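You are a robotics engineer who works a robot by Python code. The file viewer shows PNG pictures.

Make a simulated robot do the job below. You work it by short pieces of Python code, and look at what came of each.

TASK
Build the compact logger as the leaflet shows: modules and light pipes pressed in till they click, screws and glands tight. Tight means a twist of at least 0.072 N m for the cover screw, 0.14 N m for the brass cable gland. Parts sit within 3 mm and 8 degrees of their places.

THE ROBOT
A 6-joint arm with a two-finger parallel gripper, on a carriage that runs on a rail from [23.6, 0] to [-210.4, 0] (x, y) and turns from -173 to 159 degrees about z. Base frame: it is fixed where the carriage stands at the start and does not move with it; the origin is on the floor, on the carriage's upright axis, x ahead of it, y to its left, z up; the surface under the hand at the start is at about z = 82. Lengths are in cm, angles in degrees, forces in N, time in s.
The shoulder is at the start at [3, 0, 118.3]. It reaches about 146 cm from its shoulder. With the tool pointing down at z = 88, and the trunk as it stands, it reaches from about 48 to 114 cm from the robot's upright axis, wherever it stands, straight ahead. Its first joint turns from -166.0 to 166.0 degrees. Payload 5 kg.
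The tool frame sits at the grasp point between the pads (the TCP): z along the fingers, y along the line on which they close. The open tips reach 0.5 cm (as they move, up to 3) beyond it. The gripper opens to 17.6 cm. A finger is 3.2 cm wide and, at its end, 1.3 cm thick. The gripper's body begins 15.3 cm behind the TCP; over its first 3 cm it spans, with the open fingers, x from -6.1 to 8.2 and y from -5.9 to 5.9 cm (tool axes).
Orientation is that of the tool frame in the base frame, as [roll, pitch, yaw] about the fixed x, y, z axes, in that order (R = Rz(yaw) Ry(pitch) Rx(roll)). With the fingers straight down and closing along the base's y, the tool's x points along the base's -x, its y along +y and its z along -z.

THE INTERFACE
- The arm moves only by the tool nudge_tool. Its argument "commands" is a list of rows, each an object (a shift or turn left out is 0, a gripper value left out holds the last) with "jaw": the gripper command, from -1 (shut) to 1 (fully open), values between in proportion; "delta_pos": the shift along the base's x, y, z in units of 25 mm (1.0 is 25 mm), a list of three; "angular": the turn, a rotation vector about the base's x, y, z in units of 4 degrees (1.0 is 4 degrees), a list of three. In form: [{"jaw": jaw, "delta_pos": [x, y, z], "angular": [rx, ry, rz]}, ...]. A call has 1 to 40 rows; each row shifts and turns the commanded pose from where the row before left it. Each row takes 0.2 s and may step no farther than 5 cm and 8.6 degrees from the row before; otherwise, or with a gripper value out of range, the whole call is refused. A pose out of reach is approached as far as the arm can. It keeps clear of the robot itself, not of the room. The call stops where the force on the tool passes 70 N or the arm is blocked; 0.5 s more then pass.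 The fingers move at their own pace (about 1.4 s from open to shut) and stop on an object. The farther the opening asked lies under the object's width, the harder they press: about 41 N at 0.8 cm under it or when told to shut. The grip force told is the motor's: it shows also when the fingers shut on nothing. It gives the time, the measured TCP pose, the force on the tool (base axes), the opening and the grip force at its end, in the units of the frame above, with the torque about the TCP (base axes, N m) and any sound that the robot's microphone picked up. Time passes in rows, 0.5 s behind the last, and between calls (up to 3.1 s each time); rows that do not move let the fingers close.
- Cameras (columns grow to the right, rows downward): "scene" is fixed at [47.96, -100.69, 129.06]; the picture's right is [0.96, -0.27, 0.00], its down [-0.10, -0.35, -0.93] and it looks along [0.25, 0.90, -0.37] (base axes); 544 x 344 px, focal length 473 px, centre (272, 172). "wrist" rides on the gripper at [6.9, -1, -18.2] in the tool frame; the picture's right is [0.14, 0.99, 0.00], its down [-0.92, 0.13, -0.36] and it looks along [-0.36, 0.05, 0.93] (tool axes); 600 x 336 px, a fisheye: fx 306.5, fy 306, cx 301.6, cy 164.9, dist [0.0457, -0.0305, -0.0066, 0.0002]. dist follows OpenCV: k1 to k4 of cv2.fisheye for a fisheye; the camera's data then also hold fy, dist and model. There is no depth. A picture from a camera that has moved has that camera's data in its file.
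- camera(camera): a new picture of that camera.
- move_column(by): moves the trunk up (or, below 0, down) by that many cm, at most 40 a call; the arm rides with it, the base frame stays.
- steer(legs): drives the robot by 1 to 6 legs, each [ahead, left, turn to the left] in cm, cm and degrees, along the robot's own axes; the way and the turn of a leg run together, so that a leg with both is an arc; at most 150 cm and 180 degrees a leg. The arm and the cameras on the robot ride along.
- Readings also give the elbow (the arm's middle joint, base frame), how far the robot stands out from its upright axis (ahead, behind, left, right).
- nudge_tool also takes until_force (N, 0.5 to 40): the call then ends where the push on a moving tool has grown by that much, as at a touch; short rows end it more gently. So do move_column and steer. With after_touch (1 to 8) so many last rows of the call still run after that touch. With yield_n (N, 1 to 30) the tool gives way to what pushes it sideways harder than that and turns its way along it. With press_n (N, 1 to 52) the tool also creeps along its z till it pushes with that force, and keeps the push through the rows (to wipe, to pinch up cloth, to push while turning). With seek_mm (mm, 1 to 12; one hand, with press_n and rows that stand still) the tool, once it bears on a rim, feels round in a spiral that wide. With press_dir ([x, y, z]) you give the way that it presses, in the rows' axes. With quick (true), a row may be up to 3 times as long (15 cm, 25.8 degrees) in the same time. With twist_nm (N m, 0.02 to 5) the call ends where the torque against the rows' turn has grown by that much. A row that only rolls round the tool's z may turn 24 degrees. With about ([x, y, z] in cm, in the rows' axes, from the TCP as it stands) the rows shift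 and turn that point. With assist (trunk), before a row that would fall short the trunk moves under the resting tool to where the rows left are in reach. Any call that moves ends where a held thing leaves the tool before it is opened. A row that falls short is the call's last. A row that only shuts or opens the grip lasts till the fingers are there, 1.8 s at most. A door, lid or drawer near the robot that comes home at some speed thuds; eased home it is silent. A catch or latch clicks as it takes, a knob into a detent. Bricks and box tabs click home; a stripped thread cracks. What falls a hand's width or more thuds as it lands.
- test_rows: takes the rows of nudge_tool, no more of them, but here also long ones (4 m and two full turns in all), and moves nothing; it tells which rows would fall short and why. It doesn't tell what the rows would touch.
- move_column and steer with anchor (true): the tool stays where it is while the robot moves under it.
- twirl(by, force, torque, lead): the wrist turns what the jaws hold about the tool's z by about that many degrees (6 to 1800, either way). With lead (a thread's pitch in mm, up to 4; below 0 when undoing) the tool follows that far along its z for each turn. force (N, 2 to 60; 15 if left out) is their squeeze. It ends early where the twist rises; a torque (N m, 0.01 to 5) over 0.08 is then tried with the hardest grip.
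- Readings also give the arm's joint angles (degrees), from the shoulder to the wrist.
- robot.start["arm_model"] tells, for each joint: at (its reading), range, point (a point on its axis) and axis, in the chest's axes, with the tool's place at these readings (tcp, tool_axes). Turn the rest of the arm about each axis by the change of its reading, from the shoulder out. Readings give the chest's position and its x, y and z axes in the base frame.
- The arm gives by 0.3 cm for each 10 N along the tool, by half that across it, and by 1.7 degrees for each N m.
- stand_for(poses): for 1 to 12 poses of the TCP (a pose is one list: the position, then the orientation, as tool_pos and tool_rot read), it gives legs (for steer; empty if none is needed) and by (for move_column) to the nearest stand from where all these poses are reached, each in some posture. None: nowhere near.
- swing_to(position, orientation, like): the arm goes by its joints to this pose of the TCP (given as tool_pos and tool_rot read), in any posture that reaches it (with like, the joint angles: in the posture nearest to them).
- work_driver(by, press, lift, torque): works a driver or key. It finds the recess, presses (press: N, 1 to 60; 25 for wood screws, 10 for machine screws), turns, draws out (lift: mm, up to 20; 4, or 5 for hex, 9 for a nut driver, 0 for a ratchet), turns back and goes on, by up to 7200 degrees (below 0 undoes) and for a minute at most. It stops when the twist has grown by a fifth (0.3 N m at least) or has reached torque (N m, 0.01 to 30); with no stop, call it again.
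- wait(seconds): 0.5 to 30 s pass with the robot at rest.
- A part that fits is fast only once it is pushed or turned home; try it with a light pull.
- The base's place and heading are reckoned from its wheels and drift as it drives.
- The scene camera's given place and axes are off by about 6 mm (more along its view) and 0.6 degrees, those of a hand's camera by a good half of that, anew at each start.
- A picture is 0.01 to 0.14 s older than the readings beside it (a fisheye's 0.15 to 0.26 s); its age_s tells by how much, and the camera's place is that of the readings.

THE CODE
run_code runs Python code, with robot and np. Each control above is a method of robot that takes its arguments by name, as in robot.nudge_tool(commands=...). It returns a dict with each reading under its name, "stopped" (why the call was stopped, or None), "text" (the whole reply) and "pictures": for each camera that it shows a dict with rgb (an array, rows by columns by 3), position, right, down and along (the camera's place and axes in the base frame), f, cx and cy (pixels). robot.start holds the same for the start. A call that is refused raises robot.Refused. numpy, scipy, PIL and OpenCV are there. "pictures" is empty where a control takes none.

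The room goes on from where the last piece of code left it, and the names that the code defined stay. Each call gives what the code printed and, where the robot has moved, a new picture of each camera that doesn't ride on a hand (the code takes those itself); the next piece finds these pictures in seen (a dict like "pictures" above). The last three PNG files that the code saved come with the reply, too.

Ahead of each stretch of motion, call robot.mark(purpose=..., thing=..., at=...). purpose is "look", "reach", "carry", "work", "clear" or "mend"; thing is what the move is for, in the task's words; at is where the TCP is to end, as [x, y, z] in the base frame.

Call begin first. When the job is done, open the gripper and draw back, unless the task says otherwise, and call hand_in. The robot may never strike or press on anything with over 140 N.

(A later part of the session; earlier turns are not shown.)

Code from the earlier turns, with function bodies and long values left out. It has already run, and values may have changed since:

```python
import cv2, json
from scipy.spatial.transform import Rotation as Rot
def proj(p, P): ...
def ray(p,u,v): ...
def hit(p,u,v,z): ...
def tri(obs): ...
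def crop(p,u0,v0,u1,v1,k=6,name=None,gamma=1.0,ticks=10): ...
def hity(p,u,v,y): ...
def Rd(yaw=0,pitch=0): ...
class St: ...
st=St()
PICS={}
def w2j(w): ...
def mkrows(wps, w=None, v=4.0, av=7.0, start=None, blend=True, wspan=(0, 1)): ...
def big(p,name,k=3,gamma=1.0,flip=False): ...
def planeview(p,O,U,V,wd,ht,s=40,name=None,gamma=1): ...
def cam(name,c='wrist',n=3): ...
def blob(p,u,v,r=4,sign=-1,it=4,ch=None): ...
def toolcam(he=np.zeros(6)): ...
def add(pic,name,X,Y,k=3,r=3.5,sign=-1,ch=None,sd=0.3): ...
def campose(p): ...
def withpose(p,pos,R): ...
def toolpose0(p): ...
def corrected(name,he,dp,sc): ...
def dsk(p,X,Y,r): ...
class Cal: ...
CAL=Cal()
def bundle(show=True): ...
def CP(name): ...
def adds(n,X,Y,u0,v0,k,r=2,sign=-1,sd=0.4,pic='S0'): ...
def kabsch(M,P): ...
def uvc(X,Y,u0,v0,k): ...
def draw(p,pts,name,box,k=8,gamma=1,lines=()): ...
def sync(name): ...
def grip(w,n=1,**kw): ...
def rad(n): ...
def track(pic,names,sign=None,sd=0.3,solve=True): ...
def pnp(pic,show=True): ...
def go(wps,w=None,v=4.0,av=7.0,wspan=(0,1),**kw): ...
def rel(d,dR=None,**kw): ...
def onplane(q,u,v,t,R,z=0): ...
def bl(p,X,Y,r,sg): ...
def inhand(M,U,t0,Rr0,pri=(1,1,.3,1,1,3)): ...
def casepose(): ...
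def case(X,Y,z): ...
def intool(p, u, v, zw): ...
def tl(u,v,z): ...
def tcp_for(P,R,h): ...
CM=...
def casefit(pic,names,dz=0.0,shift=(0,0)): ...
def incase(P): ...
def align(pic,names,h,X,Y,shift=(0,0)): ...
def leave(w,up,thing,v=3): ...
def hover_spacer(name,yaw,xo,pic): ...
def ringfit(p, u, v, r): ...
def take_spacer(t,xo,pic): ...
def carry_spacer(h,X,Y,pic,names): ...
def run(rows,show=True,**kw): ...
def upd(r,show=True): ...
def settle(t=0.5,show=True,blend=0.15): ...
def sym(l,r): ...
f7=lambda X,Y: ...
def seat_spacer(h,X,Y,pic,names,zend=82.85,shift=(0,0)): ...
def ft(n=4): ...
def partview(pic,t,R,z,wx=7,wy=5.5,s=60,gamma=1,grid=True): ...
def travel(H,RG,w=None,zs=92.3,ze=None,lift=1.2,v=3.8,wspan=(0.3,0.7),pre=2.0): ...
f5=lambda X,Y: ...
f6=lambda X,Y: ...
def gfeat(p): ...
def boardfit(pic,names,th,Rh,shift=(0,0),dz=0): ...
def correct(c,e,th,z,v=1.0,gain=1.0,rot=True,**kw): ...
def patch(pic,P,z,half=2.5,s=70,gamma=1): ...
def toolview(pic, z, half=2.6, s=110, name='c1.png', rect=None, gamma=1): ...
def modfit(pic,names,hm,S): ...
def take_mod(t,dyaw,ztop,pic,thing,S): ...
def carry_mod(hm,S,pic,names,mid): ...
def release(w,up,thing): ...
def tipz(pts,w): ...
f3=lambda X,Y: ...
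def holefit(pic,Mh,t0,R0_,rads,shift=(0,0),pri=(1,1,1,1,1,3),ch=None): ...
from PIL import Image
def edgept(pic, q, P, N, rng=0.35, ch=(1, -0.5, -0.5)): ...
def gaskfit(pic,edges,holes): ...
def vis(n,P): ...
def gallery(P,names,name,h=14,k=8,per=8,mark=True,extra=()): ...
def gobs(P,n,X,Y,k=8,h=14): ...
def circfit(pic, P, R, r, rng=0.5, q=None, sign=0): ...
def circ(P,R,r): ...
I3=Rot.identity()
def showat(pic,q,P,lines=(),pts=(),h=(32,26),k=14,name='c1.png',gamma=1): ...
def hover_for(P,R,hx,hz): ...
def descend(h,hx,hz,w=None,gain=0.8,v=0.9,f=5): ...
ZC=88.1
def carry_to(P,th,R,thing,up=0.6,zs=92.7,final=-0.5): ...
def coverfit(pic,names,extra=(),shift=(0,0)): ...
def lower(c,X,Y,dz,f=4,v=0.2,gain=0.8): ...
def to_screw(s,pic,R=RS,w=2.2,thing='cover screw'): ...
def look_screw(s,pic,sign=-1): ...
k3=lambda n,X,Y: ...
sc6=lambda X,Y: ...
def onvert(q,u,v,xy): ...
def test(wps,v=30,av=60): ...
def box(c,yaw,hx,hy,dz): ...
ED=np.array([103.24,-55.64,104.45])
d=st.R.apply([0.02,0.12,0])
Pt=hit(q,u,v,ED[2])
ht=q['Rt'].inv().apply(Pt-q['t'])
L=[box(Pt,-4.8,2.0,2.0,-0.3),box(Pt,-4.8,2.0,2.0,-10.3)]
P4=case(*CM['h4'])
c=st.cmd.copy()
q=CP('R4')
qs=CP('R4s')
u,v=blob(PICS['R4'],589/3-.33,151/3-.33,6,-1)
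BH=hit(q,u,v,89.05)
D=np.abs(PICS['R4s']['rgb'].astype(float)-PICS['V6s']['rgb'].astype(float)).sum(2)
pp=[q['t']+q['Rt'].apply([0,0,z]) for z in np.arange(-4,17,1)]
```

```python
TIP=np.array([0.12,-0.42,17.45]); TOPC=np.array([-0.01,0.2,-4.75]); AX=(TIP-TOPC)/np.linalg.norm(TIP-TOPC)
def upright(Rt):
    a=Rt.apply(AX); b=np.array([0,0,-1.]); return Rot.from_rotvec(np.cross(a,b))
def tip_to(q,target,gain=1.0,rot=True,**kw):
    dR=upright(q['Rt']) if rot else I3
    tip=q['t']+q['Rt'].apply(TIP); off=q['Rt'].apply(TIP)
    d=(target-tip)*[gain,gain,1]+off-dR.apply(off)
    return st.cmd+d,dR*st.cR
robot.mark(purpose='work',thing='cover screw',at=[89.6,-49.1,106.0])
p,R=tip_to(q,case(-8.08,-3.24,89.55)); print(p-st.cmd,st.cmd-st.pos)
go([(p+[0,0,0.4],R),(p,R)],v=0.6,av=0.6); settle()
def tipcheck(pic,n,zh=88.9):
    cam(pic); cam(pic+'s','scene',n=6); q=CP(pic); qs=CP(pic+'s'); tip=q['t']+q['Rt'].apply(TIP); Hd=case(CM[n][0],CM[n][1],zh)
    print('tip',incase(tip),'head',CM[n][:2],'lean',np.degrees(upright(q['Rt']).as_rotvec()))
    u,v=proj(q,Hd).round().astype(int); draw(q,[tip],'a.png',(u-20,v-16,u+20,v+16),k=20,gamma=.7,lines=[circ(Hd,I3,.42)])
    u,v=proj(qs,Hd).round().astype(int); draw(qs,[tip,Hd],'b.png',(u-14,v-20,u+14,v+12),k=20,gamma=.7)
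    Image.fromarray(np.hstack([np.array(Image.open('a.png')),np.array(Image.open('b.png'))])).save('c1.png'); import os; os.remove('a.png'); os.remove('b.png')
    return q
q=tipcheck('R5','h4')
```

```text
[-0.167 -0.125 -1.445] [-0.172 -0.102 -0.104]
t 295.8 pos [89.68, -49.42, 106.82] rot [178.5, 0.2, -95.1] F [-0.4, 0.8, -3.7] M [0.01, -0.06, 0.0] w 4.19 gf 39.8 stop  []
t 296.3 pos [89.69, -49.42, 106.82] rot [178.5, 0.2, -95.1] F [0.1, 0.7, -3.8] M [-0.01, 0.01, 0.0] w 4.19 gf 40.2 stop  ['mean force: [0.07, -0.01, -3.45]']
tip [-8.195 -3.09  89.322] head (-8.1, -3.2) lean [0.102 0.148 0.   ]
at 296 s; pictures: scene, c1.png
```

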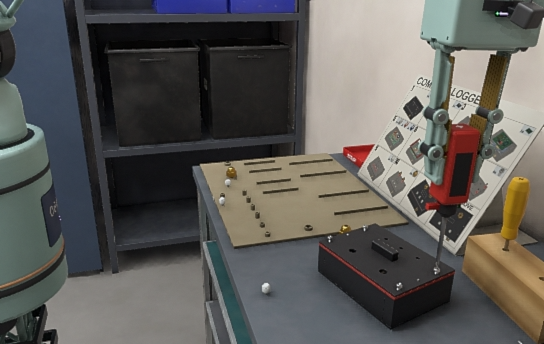

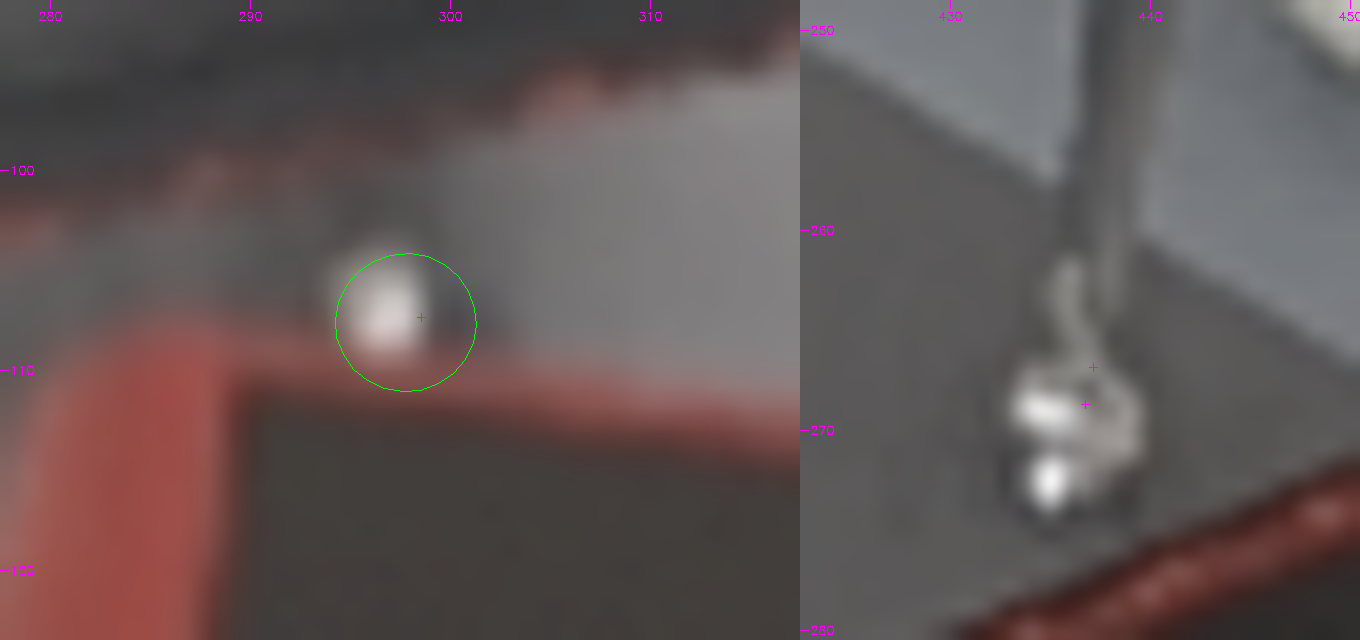

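```python
p0=st.pos.copy()
r=robot.work_driver(by=3600,press=12,lift=4,torque=0.2); upd(r); print(r['text']); st.cmd=st.pos.copy(); st.cR=st.R
print(st.pos-p0)
q=tipcheck('R6','h4',88.55)
```

```text
t 318.1 pos [90.14, -49.75, 105.79] rot [-179.8, 0.5, -94.9] F [-0.5, 1.1, -2.8] M [0.0, 0.0, -0.04] w 4.19 gf 40.3 stop the bit has left its recess ['turned: 0.0', 'stopped: the bit has left its recess']
t: 318.1
tool_pos: [90.14, -49.75, 105.79]
tool_rot: [-179.8, 0.5, -94.9]
ft_force: [-0.5, 1.1, -2.8]
moment: [0.0, 0.0, -0.04]
grip_width: 4.19
grip_force: 40.3
joint angles: [34.7, 42.8, 0.0, 83.0, 0.6, 54.2, -119.8]
elbow: [56.64, -26.84, 162.97]
trunk travel left (down, up): [-15.0, 20.0]
robot x, y, heading: [14.47, 0.09, 0.2]
stands out: [82.7, 247.8, 35.2, 59.1]
chest position: [14.35, 0.1, 118.31]
chest axes: [[1.0, 0.0041, -0.0001], [-0.0041, 1.0, 0.0001], [0.0001, -0.0001, 1.0]]
turned: 0.0
stopped: the bit has left its recess
[ 0.45 -0.33 -1.03]
tip [-8.805 -4.036 88.304] head (-8.1, -3.2) lean [0.015 1.812 0.   ]
at 318 s; pictures: scene, c1.png
```

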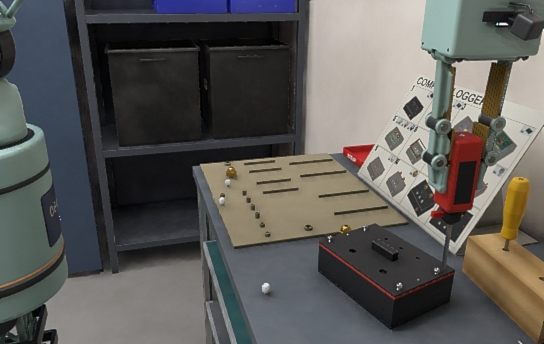

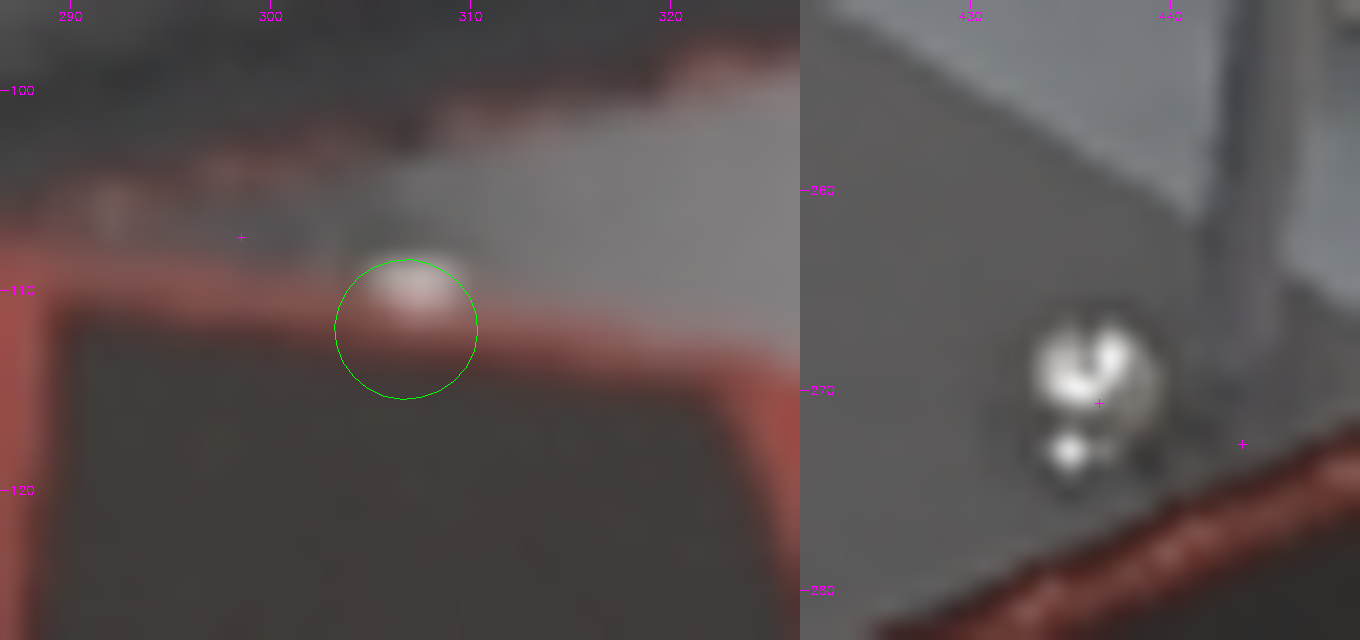

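```python
def stretch(im,lo,hi): return (np.clip((im.astype(float)-lo)/(hi-lo),0,1)*255).astype(np.uint8)
cam('R6',n=12); cam('R6s','scene',n=12)
ims=[]
for n in ('R3','R4','R5','R6'):
    p=dict(PICS[n]); g=p['rgb'][95:112,290:312].reshape(-1,3); p['rgb']=stretch(p['rgb'],np.percentile(g,3),np.percentile(g,75)+15); ims.append(crop(p,286,94,314,116,k=16))
Image.fromarray(np.hstack(ims)).save('c1.png')
a=PICS['R6s']['rgb'].astype(float); b=PICS['R4s']['rgb'].astype(float)
p=dict(PICS['R6s']); p['rgb']=stretch(a,25,110); p2=dict(p); p2['rgb']=stretch(a-b,-25,25); p3=dict(p); p3['rgb']=stretch(PICS['R5s']['rgb'].astype(float)-b,-40,40)
Image.fromarray(np.hstack([crop(x,428,250,456,280,k=20) for x in (p,p2,p3)])).save('c2.png')
big(PICS['R6'],'c3.png',gamma=.8)
for n in ('R3','R4','R5','R6'): print(n,blob(PICS[n],306,195.6,15,1,ch=(0,.5,.5)))
```

```text
R3 (305.98361202782746, 195.59665002823155)
R4 (305.6362968757065, 195.3141000557634)
R5 (305.64960311319624, 195.31102945897493)
R6 (305.81449680852415, 195.10659125044828)
at 318 s; pictures: c1.png, c2.png, c3.png
```

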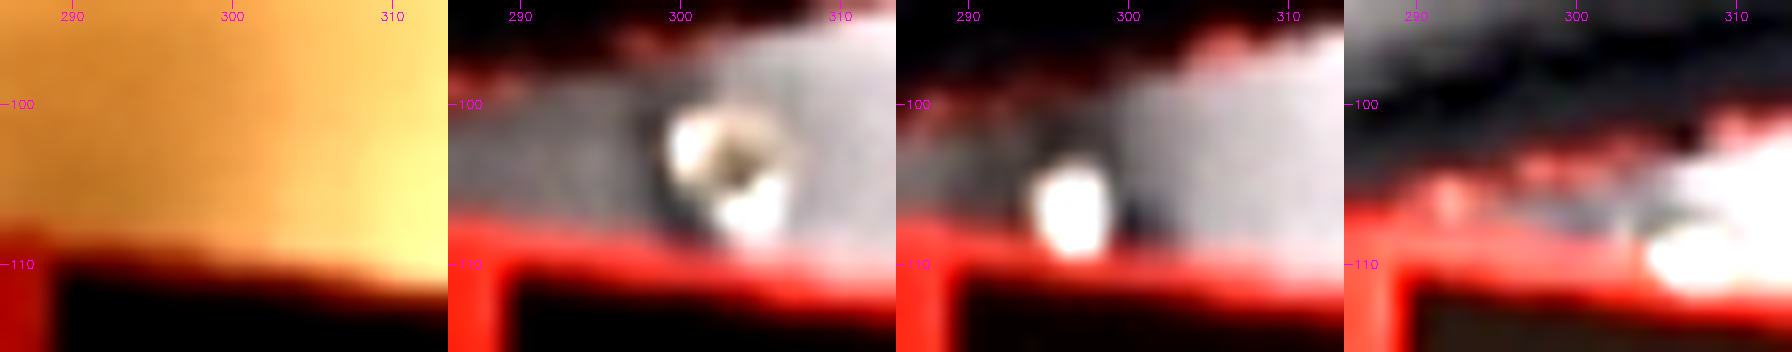

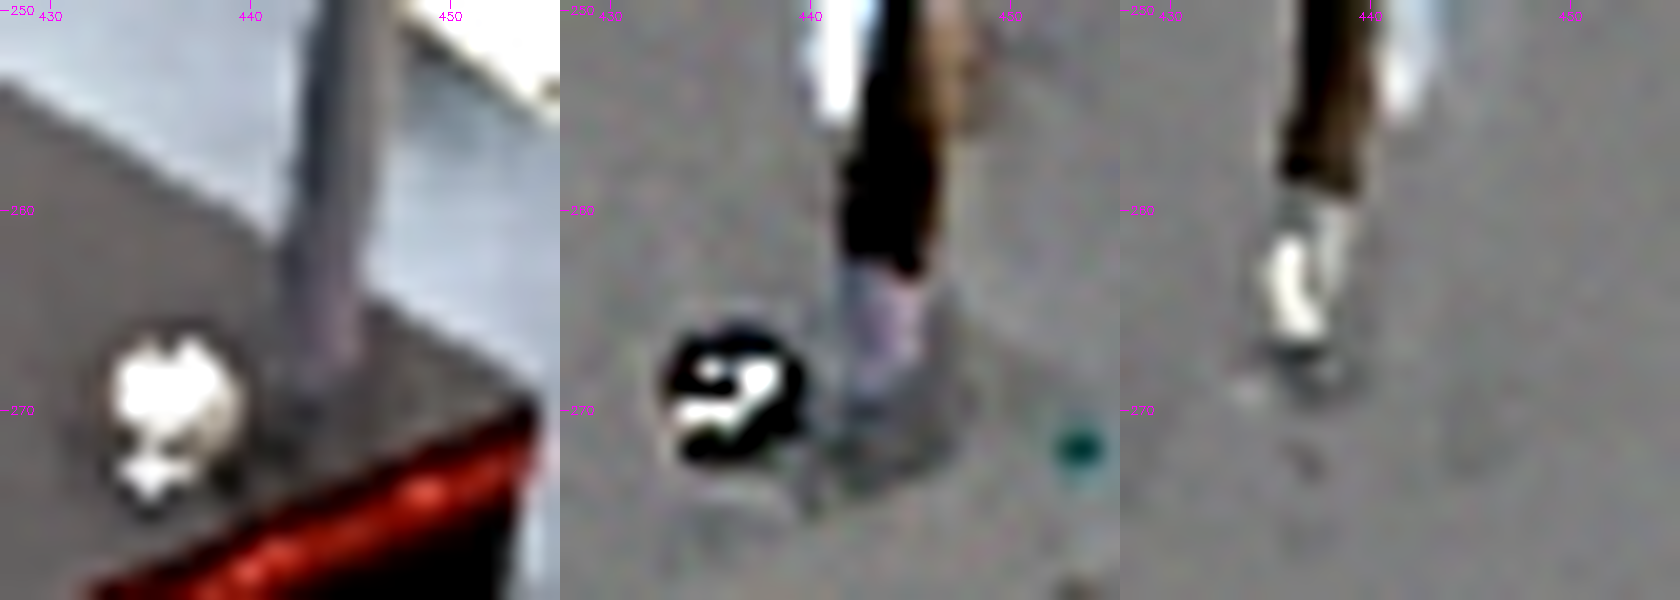

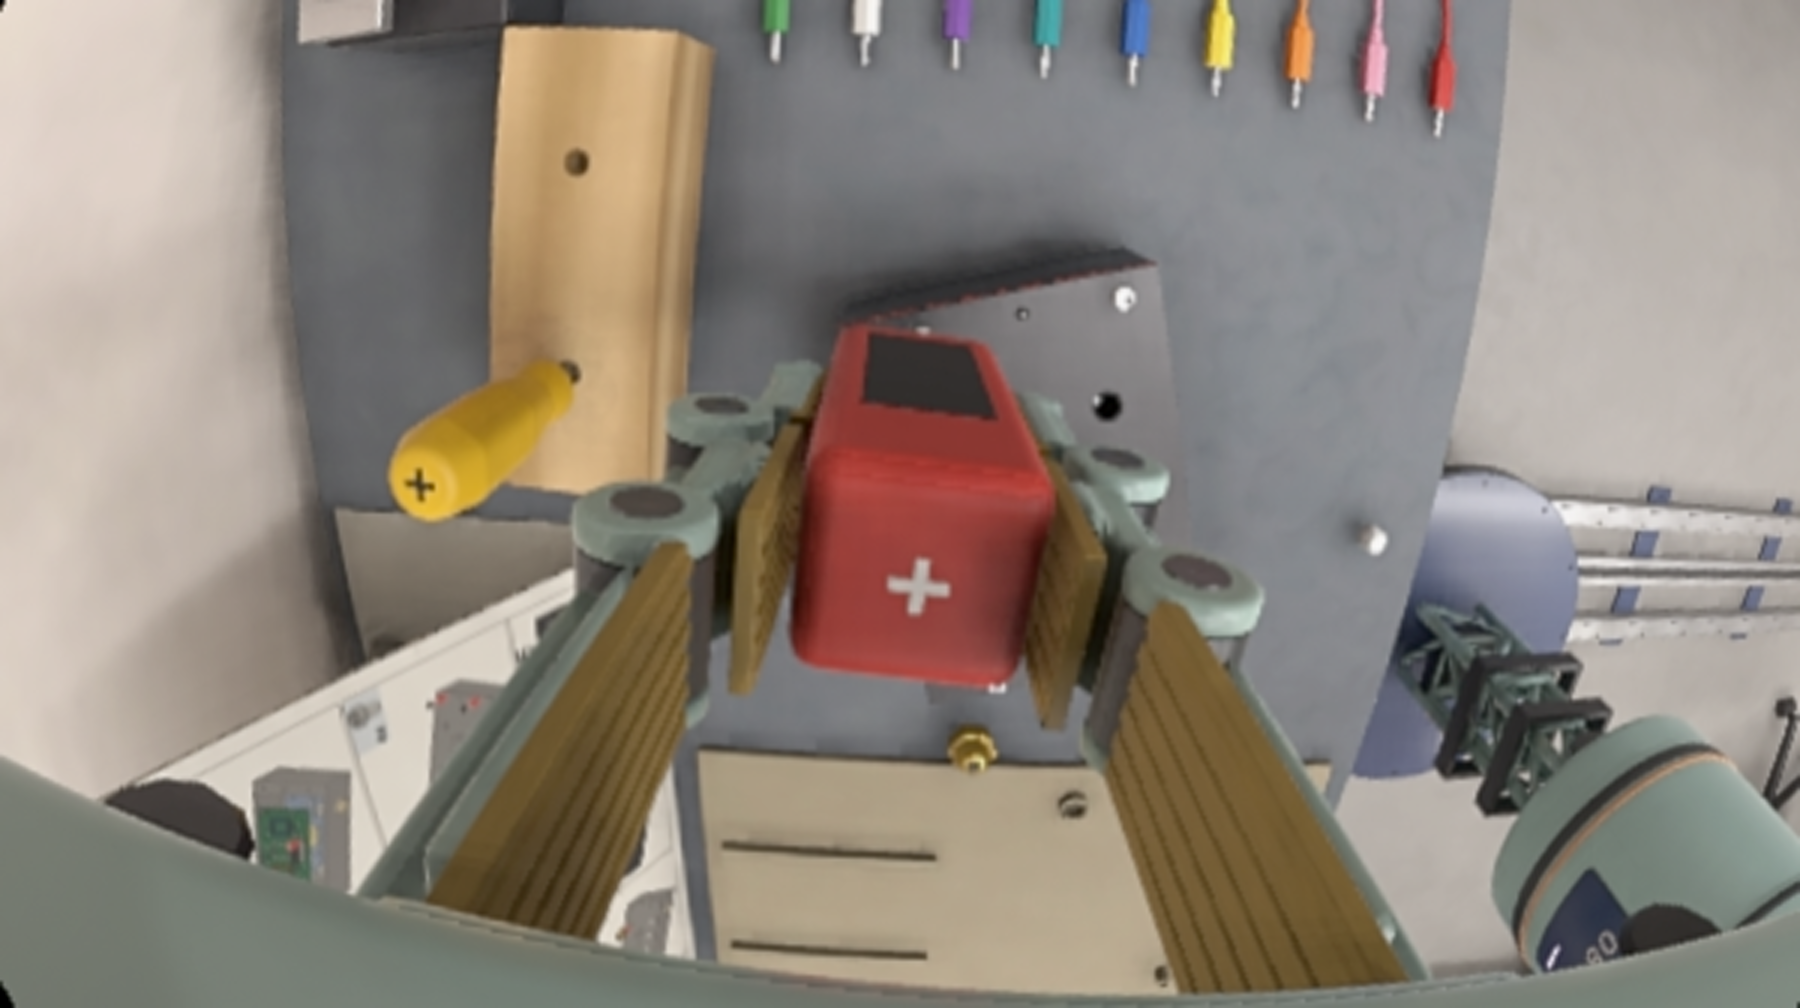

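```python
tc=toolcam(CAL.he)
def edge1d(g,p0,p1,n=41):
    s=np.linspace(0,1,n); P=np.array(p0)[None]*(1-s[:,None])+np.array(p1)[None]*s[:,None]
    pr=cv2.remap(g,P[None,:,0].astype(np.float32),P[None,:,1].astype(np.float32),cv2.INTER_LINEAR)[0]
    a,b=pr[:6].mean(),pr[-6:].mean(); f=np.clip((pr-a)/(b-a),0,1); t=1-(f.sum()-0.5)/(n-1)
    return np.array(p0)*(1-t)+np.array(p1)*t
def onx(u,v,x):
    d=ray(tc,u,v); return tc['position']+d*(x-tc['position'][0])/d[0]
for n in ('R3','R4','R6'):
    g=PICS[n]['rgb'].astype(np.float32)@np.array([.3,.59,.11],np.float32)
    Lp=[edge1d(g,(289.3-(v-111)*.06-3,v),(289.3-(v-111)*.06+3,v)) for v in range(114,131)]
    Rp=[edge1d(g,(322.6+(v-114.5)*.37-3,v),(322.6+(v-114.5)*.37+3,v)) for v in range(118,137)]
    Lp=np.array([onx(*p,2.1) for p in Lp]); Rp=np.array([onx(*p,2.1) for p in Rp])
    a=np.polyfit(Lp[:,2],Lp[:,1],1); b=np.polyfit(Rp[:,2],Rp[:,1],1); m=(a+b)/2
    print(n,'L',a,'R',b,'mid',m,'y at -4.75,1,17.45',np.polyval(m,[-4.75,1,17.45]),'z range',Lp[[0,-1],2])
    U=[onx(*edge1d(g,(u,132.5+(u-288)*.15-3),(u,132.5+(u-288)*.15+3)),2.1) for u in range(292,328,5)]; print(' upper',np.array(U)[:,2].round(2))
    U=[onx(*edge1d(g,(u,110.6+(u-289)*.117-1.8),(u,110.6+(u-289)*.117+2.5)),2.1) for u in range(292,321,5)]; print(' lower',np.array(U)[:,2].round(2))
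X,res=tri([(CP('R4'),300.3,105.8),(CP('R4s'),441.8,255.9)]); print(CP('R4')['Rt'].inv().apply(X-CP('R4')['t']),res)
crop(PICS['R6'],262,98,356,160,k=14,name='c1.png',gamma=.7)
```

```text
R3 L [-0.016 -1.199] R [-0.015  1.431] mid [-0.016  0.116] y at -4.75,1,17.45 [ 0.19   0.1   -0.156] z range [ 3.761 -0.762]
 upper [-1.61 -1.64 -1.62 -1.69 -1.57 -1.62 -1.54 -1.66]
 lower [5.21 5.23 5.39 5.31 5.45 5.4 ]
R4 L [-0.016 -1.203] R [-0.012  1.428] mid [-0.014  0.112] y at -4.75,1,17.45 [ 0.179  0.098 -0.131] z range [ 3.757 -0.764]
 upper [-1.53 -1.65 -1.55 -1.62 -1.55 -1.65 -1.51 -1.64]
 lower [5.13 5.13 5.24 5.15 5.3  5.28]
R6 L [-0.017 -1.2  ] R [-0.013  1.433] mid [-0.015  0.117] y at -4.75,1,17.45 [ 0.188  0.102 -0.145] z range [ 3.759 -0.762]
 upper [-1.49 -1.61 -1.52 -1.65 -1.51 -1.63 -1.48 -1.61]
 lower [5.11 5.08 5.15 5.32 5.3  5.24]
[ 0.361 -0.241 17.269] [array([0.05, 0.05]), array([0.05, 0.02])]
at 318 s; pictures: c1.png
```

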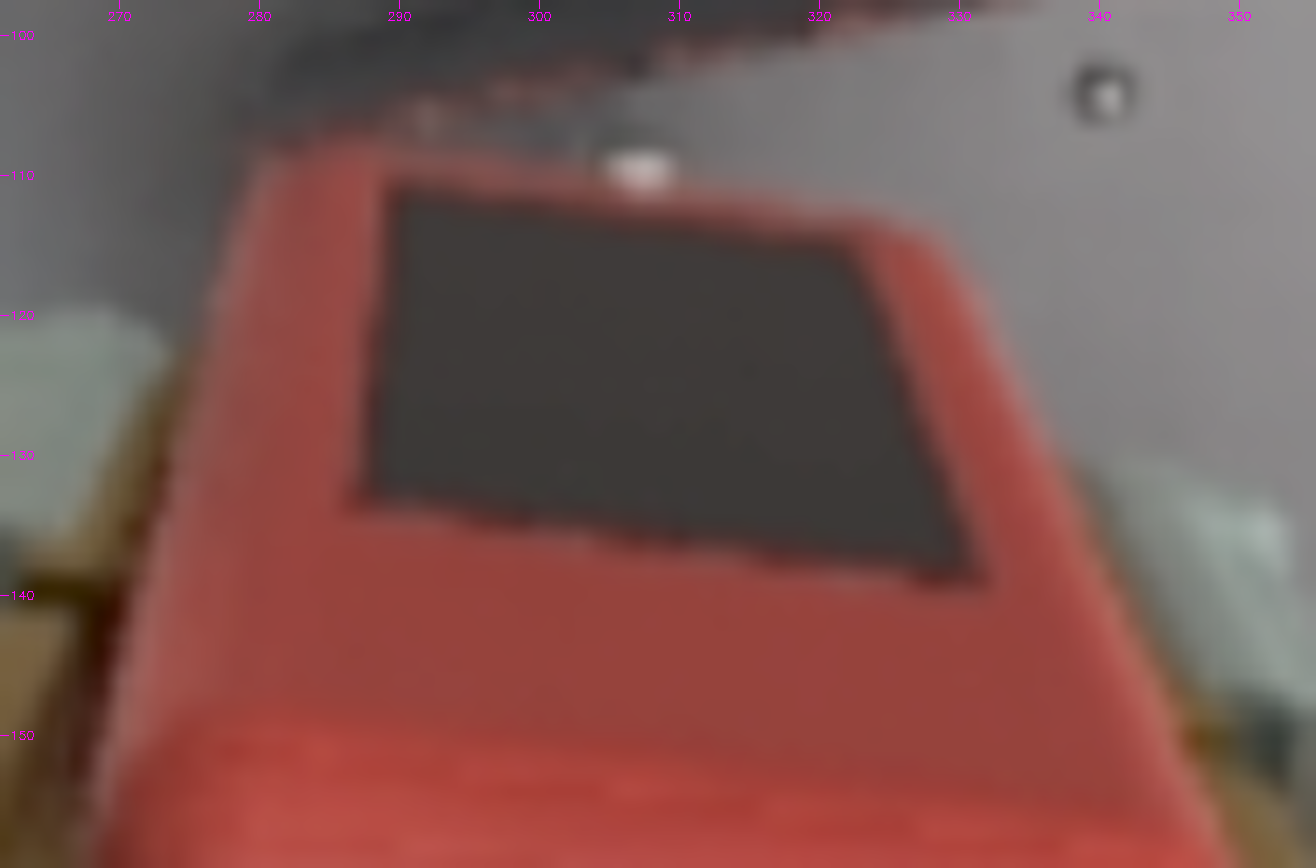

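```python
TIP=np.array([0.33,-0.18,17.3]); AX=np.array([0,0,1.])
q=CP('R6'); 
for n,uv,z in (('h3',blob(PICS['R6'],374.7,99.3,5,1),88.9),('G2',blob(PICS['R6'],368.7,134.7,6.5,-1),ZC),('d2',(340.4,104.3),88.2)):
    print(n,incase(hit(q,*uv,z)),CM[n])
robot.mark(purpose='mend',thing='cover screw',at=[89.7,-48.8,106.8])
p,R=tip_to(q,case(-8.07,-3.23,89.5),gain=0.95); print(p-st.cmd)
go([(np.r_[st.cmd[:2],p[2]+0.1],st.cR),(p+[0,0,0.1],R),(p,R)],v=0.5,av=0.6); settle()
q=tipcheck('R7','h4')
```

```text
h3 [-8.093  4.837 88.9  ] (-8.1, 4.8, 88.1)
G2 [-3.563  3.668 88.1  ] (-3.6, 3.6, 88.1)
d2 [-8.104  0.864 88.2  ] (-8.1, 0.8, 88.36)
[-0.605  0.786  1.047]
t 319.8 pos [89.46, -48.67, 106.71] rot [-179.8, -0.1, -94.9] F [-0.1, 0.7, -3.0] M [-0.01, -0.06, 0.01] w 4.19 gf 39.9 stop  []
t 320.3 pos [89.47, -48.66, 106.74] rot [-179.8, -0.1, -94.9] F [-0.2, -0.3, -3.1] M [-0.02, 0.02, 0.03] w 4.19 gf 39.9 stop  ['mean force: [-0.06, -0.09, -3.0]']
tip [-7.906 -3.244 89.448] head (-8.1, -3.2) lean [0.133 0.184 0.   ]
at 320 s; pictures: scene, c1.png
```

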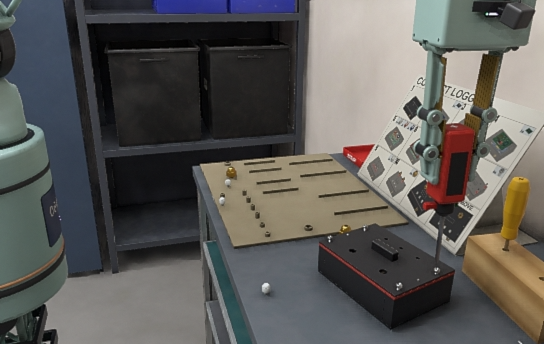

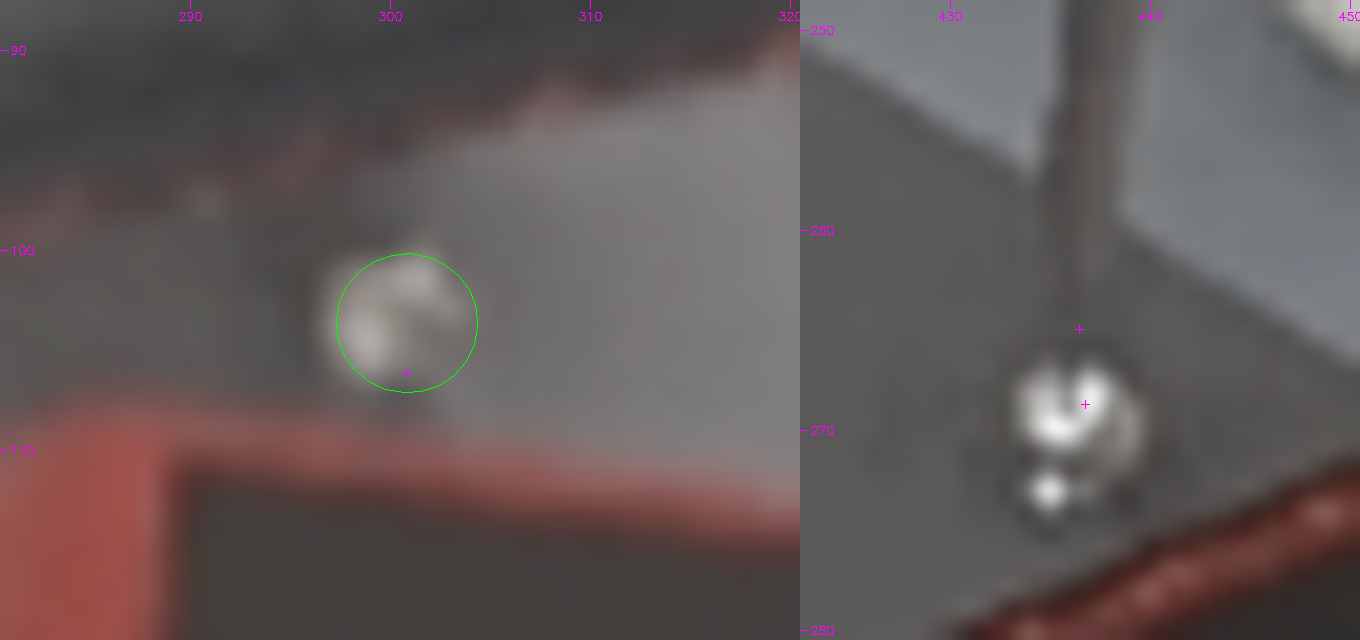

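```python
cam('R7',n=12)
for n in ('R4','R5','R6','R7'):
    g=PICS[n]['rgb'].astype(float); print(n,'cols 293..307')
    for v in range(101,111): print(v,' '.join('%3d'%x for x in g[v,293:308,1]),' | ',' '.join('%3d'%x for x in (g[v,293:308,0]-g[v,293:308,2])))
for tx in (0,.15,.3,.45): print(tx,proj(tc,[tx,-.25,17.3]),proj(tc,[tx+.3,-.25,16.3]))
```

```text
R4 cols 293..307
101  61  62  63  61  56  52  57  79  90  93  89  88  87  82  77  |    3   3   4   4   4   3   4   6  10  12  12  11  10   7   5
102  63  64  64  62  57  52  62 104 109  97  84  86  87  85  80  |    3   2   3   2   3   3   6   9  13  13  14  13  11   8   6
103  65  67  68  64  60  56  65 115 109  87  73  74  79  82  83  |    3   4   2   2   3   4   6  10  13  13  13  12  11   9   7
104  66  68  68  65  62  56  58  93  92  80  69  65  75  86  84  |    4   3   3   2   2   2   6   8  11  12  12  11   9   8   6
105  65  67  67  65  62  57  53  72  77  76  70  70  97 111  87  |    3   3   2   2   2   2   3   6   8   9   9   8   7   6   5
106  66  66  68  64  62  57  52  59  66  77  91  99 115 118  85  |    5   4   4   3   2   1   1   2   4   6   7   6   4   4   3
107  66  65  67  65  63  59  53  52  58  76 107 120 119 106  83  |   11   9   8   8   7   5   2   1   2   4   4   4   3   3   2
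108  63  65  65  63  62  59  53  49  52  63  83  95  98  92  83  |   27  24  21  21  20  17  12  10   8   7   7   6   5   4   4
109  59  59  59  59  60  59  55  51  52  58  70  83  88  86  82  |   43  41  40  40  40  35  30  26  23  20  18  17  16  16  15
110  46  47  50  51  53  54  54  53  53  55  61  70  75  75  73  |   47  47  48  49  50  48  45  41  40  38  36  34  35  35  33
R5 cols 293..307
101  47  46  44  45  48  51  54  61  66  69  72  76  79  82  84  |   11   7   6   5   4   3   2   2   2   3   3   3   3   2   2
102  51  48  45  45  48  50  53  61  66  69  72  75  79  82  84  |    6   5   4   3   3   3   2   2   2   3   2   2   2   2   3
103  53  50  46  51  55  54  52  61  65  68  72  76  80  82  85  |    4   4   4   5   4   3   2   2   1   2   2   2   2   2   3
104  51  51  58  73  77  69  55  59  64  68  71  77  82  82  84  |    4   5   7   7   6   3   2   2   2   1   2   2   3   3   3
105  52  65  88 105 111  95  63  60  64  67  71  76  81  83  85  |    4   7  10  10   7   4   2   1   1   1   1   2   3   2   2
106  51  71 104 132 153 131  69  55  59  63  70  77  81  83  85  |    7  10  11  12   8   5   1   0   0   0   1   2   1   2   2
107  47  67 104 151 183 154  70  47  52  58  68  77  82  83  84  |   15  16  16  15  11   7   3   0   0   1   1   2   1   2   2
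108  48  60  95 152 171 136  62  43  48  53  63  74  81  83  85  |   31  28  26  23  19  16  12   8   6   6   6   6   4   4   5
109  52  55  71 102 110  91  54  45  50  54  61  72  79  81  84  |   46  44  41  39  37  33  28  26  23  21  19  18  17  16  16
110  46  46  50  61  64  60  51  49  52  54  57  65  70  72  75  |   47  48  48  48  48  47  45  42  39  38  38  37  37  35  34
R6 cols 293..307
101  31  32  33  34  33  34  34  33  33  32  32  32  32  32  32  |   -1  -1   0  -1   1   1   1   1   3   5   5   5   4   4   4
102  34  34  35  34  34  33  33  32  33  34  36  34  33  31  29  |   -1   0   1   3   5   7   7   8   9  12  12  12  10   7   6
103  34  35  35  36  36  37  34  35  36  38  41  40  39  38  38  |    4   4   6   9  14  16  16  16  16  17  17  14  11   8   6
104  34  35  35  38  45  46  42  44  45  45  43  46  49  55  62  |   12  12  14  15  19  22  22  20  19  16  13  10   7   5   3
105  45  41  40  39  43  45  42  46  49  50  48  50  54  59  67  |   21  20  18  17  18  17  17  16  13  10   7   5   3   2   1
106  52  47  46  44  46  47  46  47  51  52  53  53  54  59  64  |   22  20  16  12  10   8   8   6   5   4   3   2   1   1   1
107  51  48  49  50  51  51  50  49  50  53  57  54  52  54  58  |   20  18  15  12   8   5   2   2   1   1   2   1   1   1   2
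108  49  48  49  50  50  50  49  47  48  53  60  53  55  63  69  |   27  25  24  22  18  14  10   7   7   6   6   5   4   4   4
109  51  50  51  51  51  50  49  48  50  54  58  55  79 109 126  |   39  40  40  38  35  29  25  22  22  20  19  17  14  14  12
110  44  44  47  49  49  49  48  49  51  53  54  54  76 107 130  |   43  45  47  49  47  44  39  38  39  38  36  33  32  29  26
R7 cols 293..307
101  45  42  41  42  57  75  88 100 119 114  74  68  69  70  72  |    4   3   3   5   7   9   9   8   7   7   6   5   4   2   2
102  46  44  41  43  69  94 108 111 122 118  89  75  70  69  71  |    3   3   3   6  10  11  10   8   8   8   7   6   4   3   2
103  49  48  43  45  78 107 116 102  95  95  97  81  71  69  72  |    3   2   3   7  10  13  12  11   9   9   8   8   5   3   1
104  50  48  44  48  86 121 136 111  87  77  79  75  72  70  73  |    3   2   4   7  10  13  13  11  10  10  10   8   5   3   2
105  49  48  45  46  74 110 136 111  90  79  75  74  72  71  74  |    2   2   4   5   8  10  11  10   9   9   8   7   4   2   2
106  49  48  47  47  61  85 105  87  78  76  77  76  74  72  74  |    4   3   3   4   5   7   7   7   7   7   7   5   3   2   2
107  49  48  48  48  54  62  68  59  60  67  77  77  75  74  75  |   10   9   8   8   8   6   5   4   5   4   4   3   3   1   2
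108  49  48  48  49  54  57  57  52  55  62  73  78  77  76  77  |   25  23  23  21  19  15  11   9   9   8   6   6   5   5   5
109  54  52  52  53  54  56  54  52  55  61  68  75  75  74  75  |   42  42  41  41  37  32  27  25  23  22  18  16  15  15  14
110  47  47  48  51  52  52  52  52  55  58  61  67  68  68  68  |   46  47  50  52  51  46  41  40  40  39  37  34  34  34  33
0 [299.851 108.783] [300.151 107.883]
0.15 [300.025 107.542] [300.33  106.605]
0.3 [300.199 106.299] [300.51  105.324]
0.45 [300.374 105.054] [300.69  104.041]
at 320 s; pictures: none, as the robot has not moved
```

```python
TIP=np.array([0.17,-0.26,17.35])
def head_err(pic,u,v,zh=88.9):
    q=CP(pic); Hd=hit(q,u,v,zh); tip=q['t']+q['Rt'].apply(TIP); e=Hd-tip; print('head',incase(Hd),'err base',e); return e
e=head_err('R7',300.3,103.3)
go([(st.cmd+np.r_[e[:2]*0.85,0],st.cR)],v=0.3); settle()
q=tipcheck('R8','h4')
```

```text
head [-8.158 -3.255 88.9  ] err base [-0.015 -0.392 -0.498]
t 321.1 pos [89.59, -49.11, 106.74] rot [-179.8, -0.1, -94.9] F [0.0, -0.2, -3.1] M [0.06, -0.03, 0.0] w 4.19 gf 40.0 stop  []
t 321.6 pos [89.6, -49.09, 106.75] rot [-179.8, -0.1, -94.9] F [-0.2, 0.0, -2.7] M [0.01, 0.0, 0.01] w 4.19 gf 40.3 stop  ['mean force: [0.14, 0.02, -3.2]']
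tip [-8.201 -3.283 89.391] head (-8.1, -3.2) lean [0.166 0.128 0.   ]
at 322 s; pictures: scene, c1.png
```

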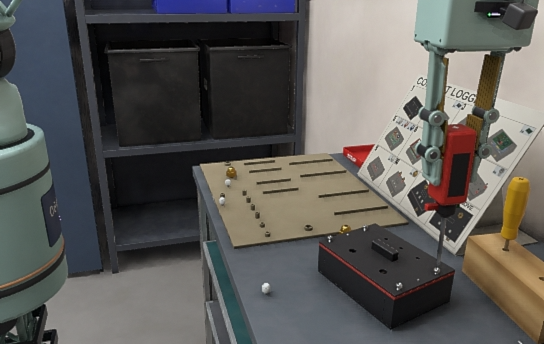

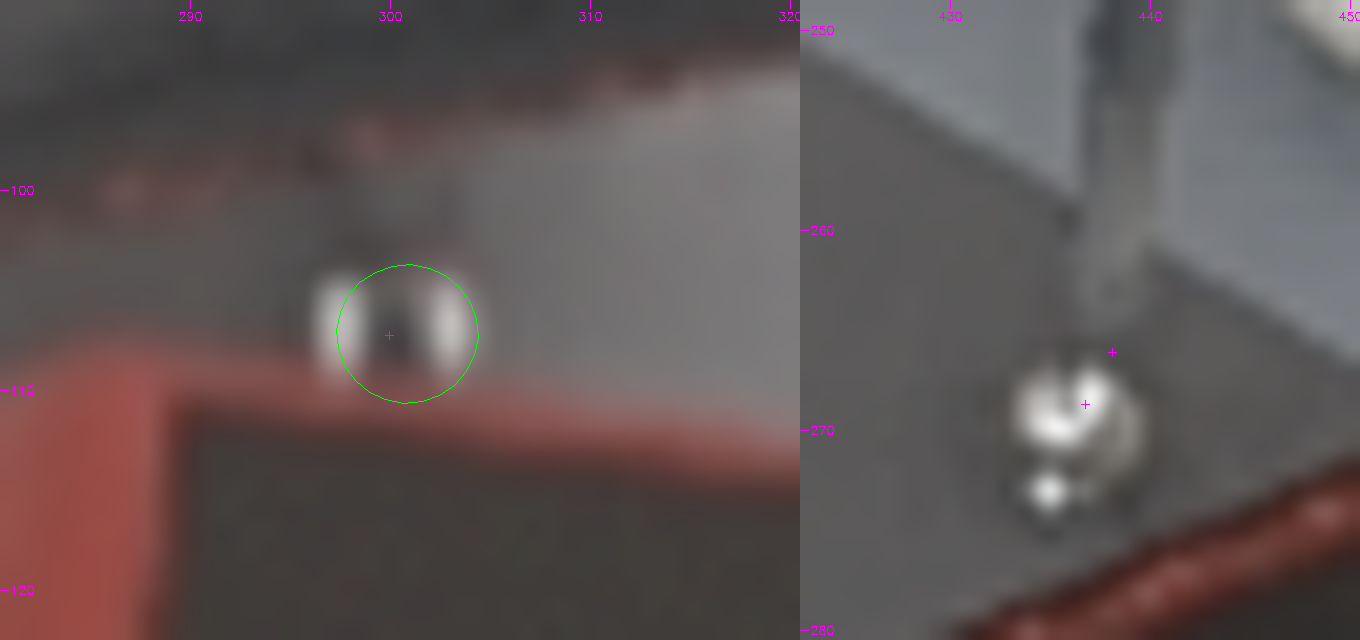

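```python
TIP=np.array([0.32,-0.24,17.33])
robot.mark(purpose='work',thing='cover screw',at=[89.6,-48.9,105.8])
go([(st.cmd+[0.0,0.15,0],st.cR)],v=0.3); settle()
q=tipcheck('R9','h4')
```

```text
t 322.1 pos [89.72, -49.0, 106.76] rot [-179.8, -0.1, -94.9] F [-0.1, 0.3, -2.9] M [-0.01, 0.01, 0.03] w 4.19 gf 40.2 stop  []
t 322.6 pos [89.72, -49.0, 106.77] rot [-179.8, -0.1, -94.9] F [0.2, 1.0, -3.2] M [0.03, 0.02, 0.0] w 4.19 gf 40.2 stop  ['mean force: [-0.27, -0.08, -2.91]']
tip [-8.263 -3.274 89.413] head (-8.1, -3.2) lean [0.046 0.216 0.   ]
at 323 s; pictures: scene, c1.png
```

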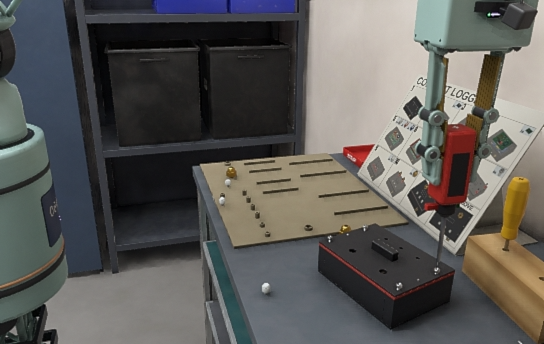

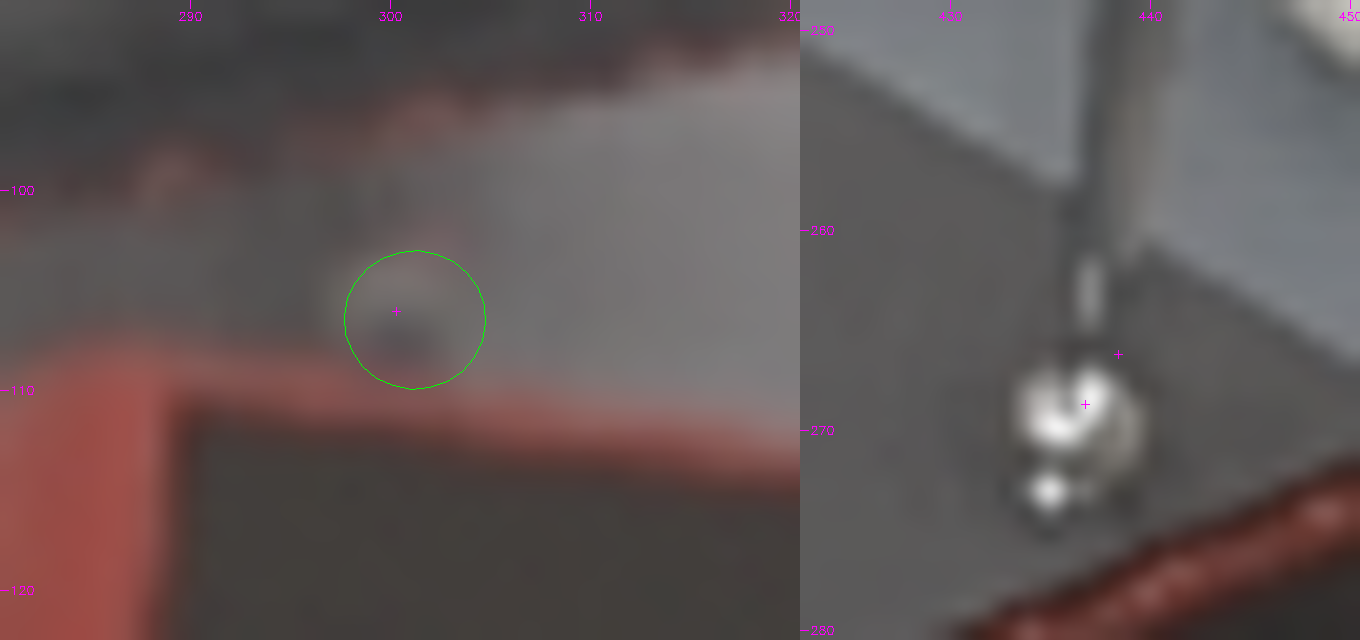

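```python
p0=st.pos.copy(); R0s=st.R
r=robot.work_driver(by=3600,press=12,lift=4,torque=0.2); upd(r); print(r['text'].split('chest axes')[1]); st.cmd=st.pos.copy(); st.cR=st.R
print(st.pos-p0)
q=tipcheck('R10','h4',88.55)
```

```text
t 367.9 pos [90.28, -49.33, 104.73] rot [179.1, 0.0, -95.1] F [0.5, 0.3, -3.7] M [0.01, 0.0, -0.04] w 4.19 gf 40.2 stop the bit has left its recess ['turned: 0.0', 'stopped: the bit has left its recess']
: [[1.0, 0.0041, -0.0001], [-0.0041, 1.0, 0.0001], [0.0001, -0.0001, 1.0]]
turned: 0.0
stopped: the bit has left its recess
[ 0.56 -0.33 -2.04]
tip [-8.544 -3.58  87.354] head (-8.1, -3.2) lean [-0.164 -0.775 -0.   ]
at 368 s; pictures: scene, c1.png
```

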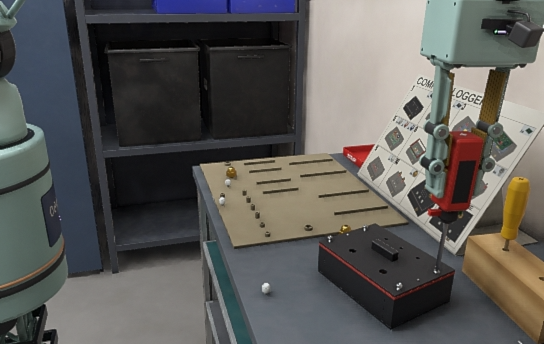

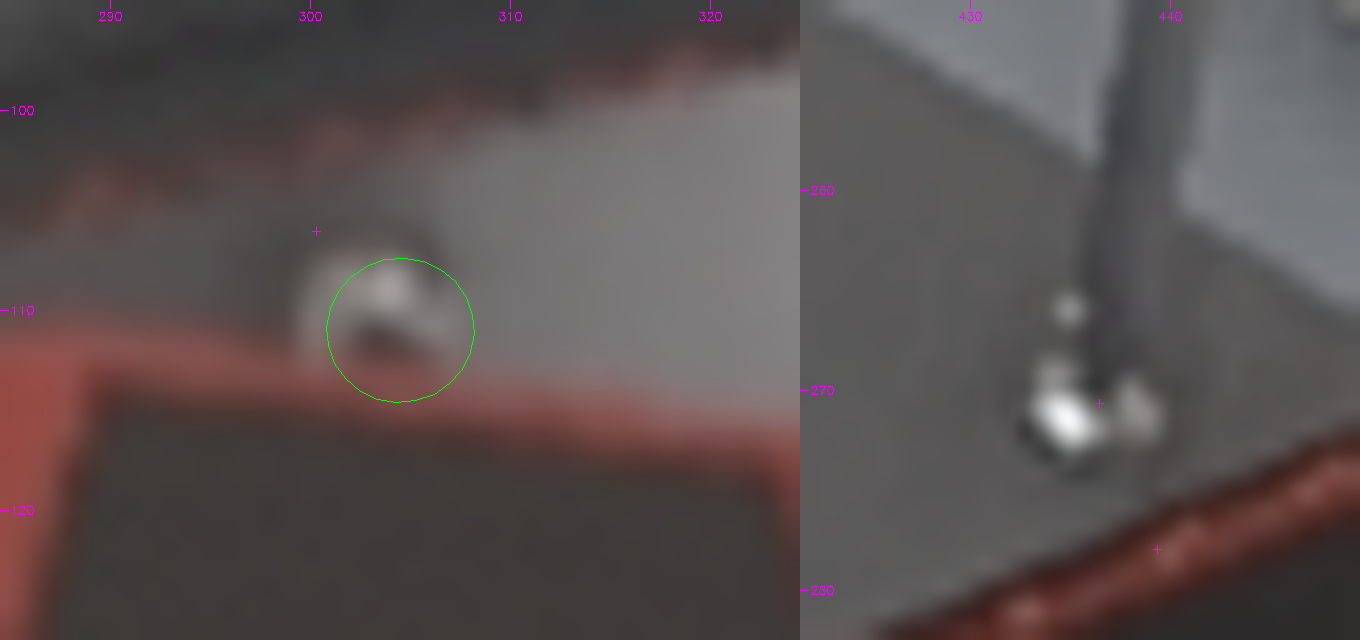

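```python
print(r['text']); print({k:v for k,v in r.items() if k not in ('text','pictures')})
big(PICS['R10'],'c1.png',gamma=.8)
Image.fromarray(np.hstack([crop(PICS[n],405,100,495,290,k=6,gamma=.7) for n in ('R9s','R10s')])).save('c2.png')
print(blob(PICS['R10'],306,207,15,1,ch=(0,.5,.5)))
```

```text
t: 367.9
tool_pos: [90.28, -49.33, 104.73]
tool_rot: [179.1, 0.0, -95.1]
ft_force: [0.5, 0.3, -3.7]
moment: [0.01, 0.0, -0.04]
grip_width: 4.19
grip_force: 40.2
joint angles: [34.2, 43.4, 0.0, 83.0, -0.6, 54.3, -118.5]
elbow: [56.86, -26.61, 162.29]
trunk travel left (down, up): [-15.0, 20.0]
robot x, y, heading: [14.47, 0.09, 0.2]
stands out: [83.3, 247.8, 35.2, 58.6]
chest position: [14.36, 0.09, 118.31]
chest axes: [[1.0, 0.0041, -0.0001], [-0.0041, 1.0, 0.0001], [0.0001, -0.0001, 1.0]]
turned: 0.0
stopped: the bit has left its recess
{'stopped': 'the bit has left its recess', 't': 367.9, 'tool_pos': [90.28, -49.33, 104.73], 'tool_rot': [179.1, 0.0, -95.1], 'ft_force': [0.5, 0.3, -3.7], 'moment': [0.01, 0.0, -0.04], 'grip_width': 4.19, 'grip_force': 40.2, 'joint angles': [34.2, 43.4, 0.0, 83.0, -0.6, 54.3, -118.5], 'elbow': [56.86, -26.61, 162.29], 'trunk travel left (down, up)': [-15.0, 20.0], 'robot x, y, heading': [14.47, 0.09, 0.2], 'stands out': [83.3, 247.8, 35.2, 58.6], 'chest position': [14.36, 0.09, 118.31], 'chest axes': [[1.0, 0.0041, -0.0001], [-0.0041, 1.0, 0.0001], [0.0001, -0.0001, 1.0]], 'turned': 0.0}
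(300.87239700011537, 201.96008130225943)
at 368 s; pictures: c1.png, c2.png
```

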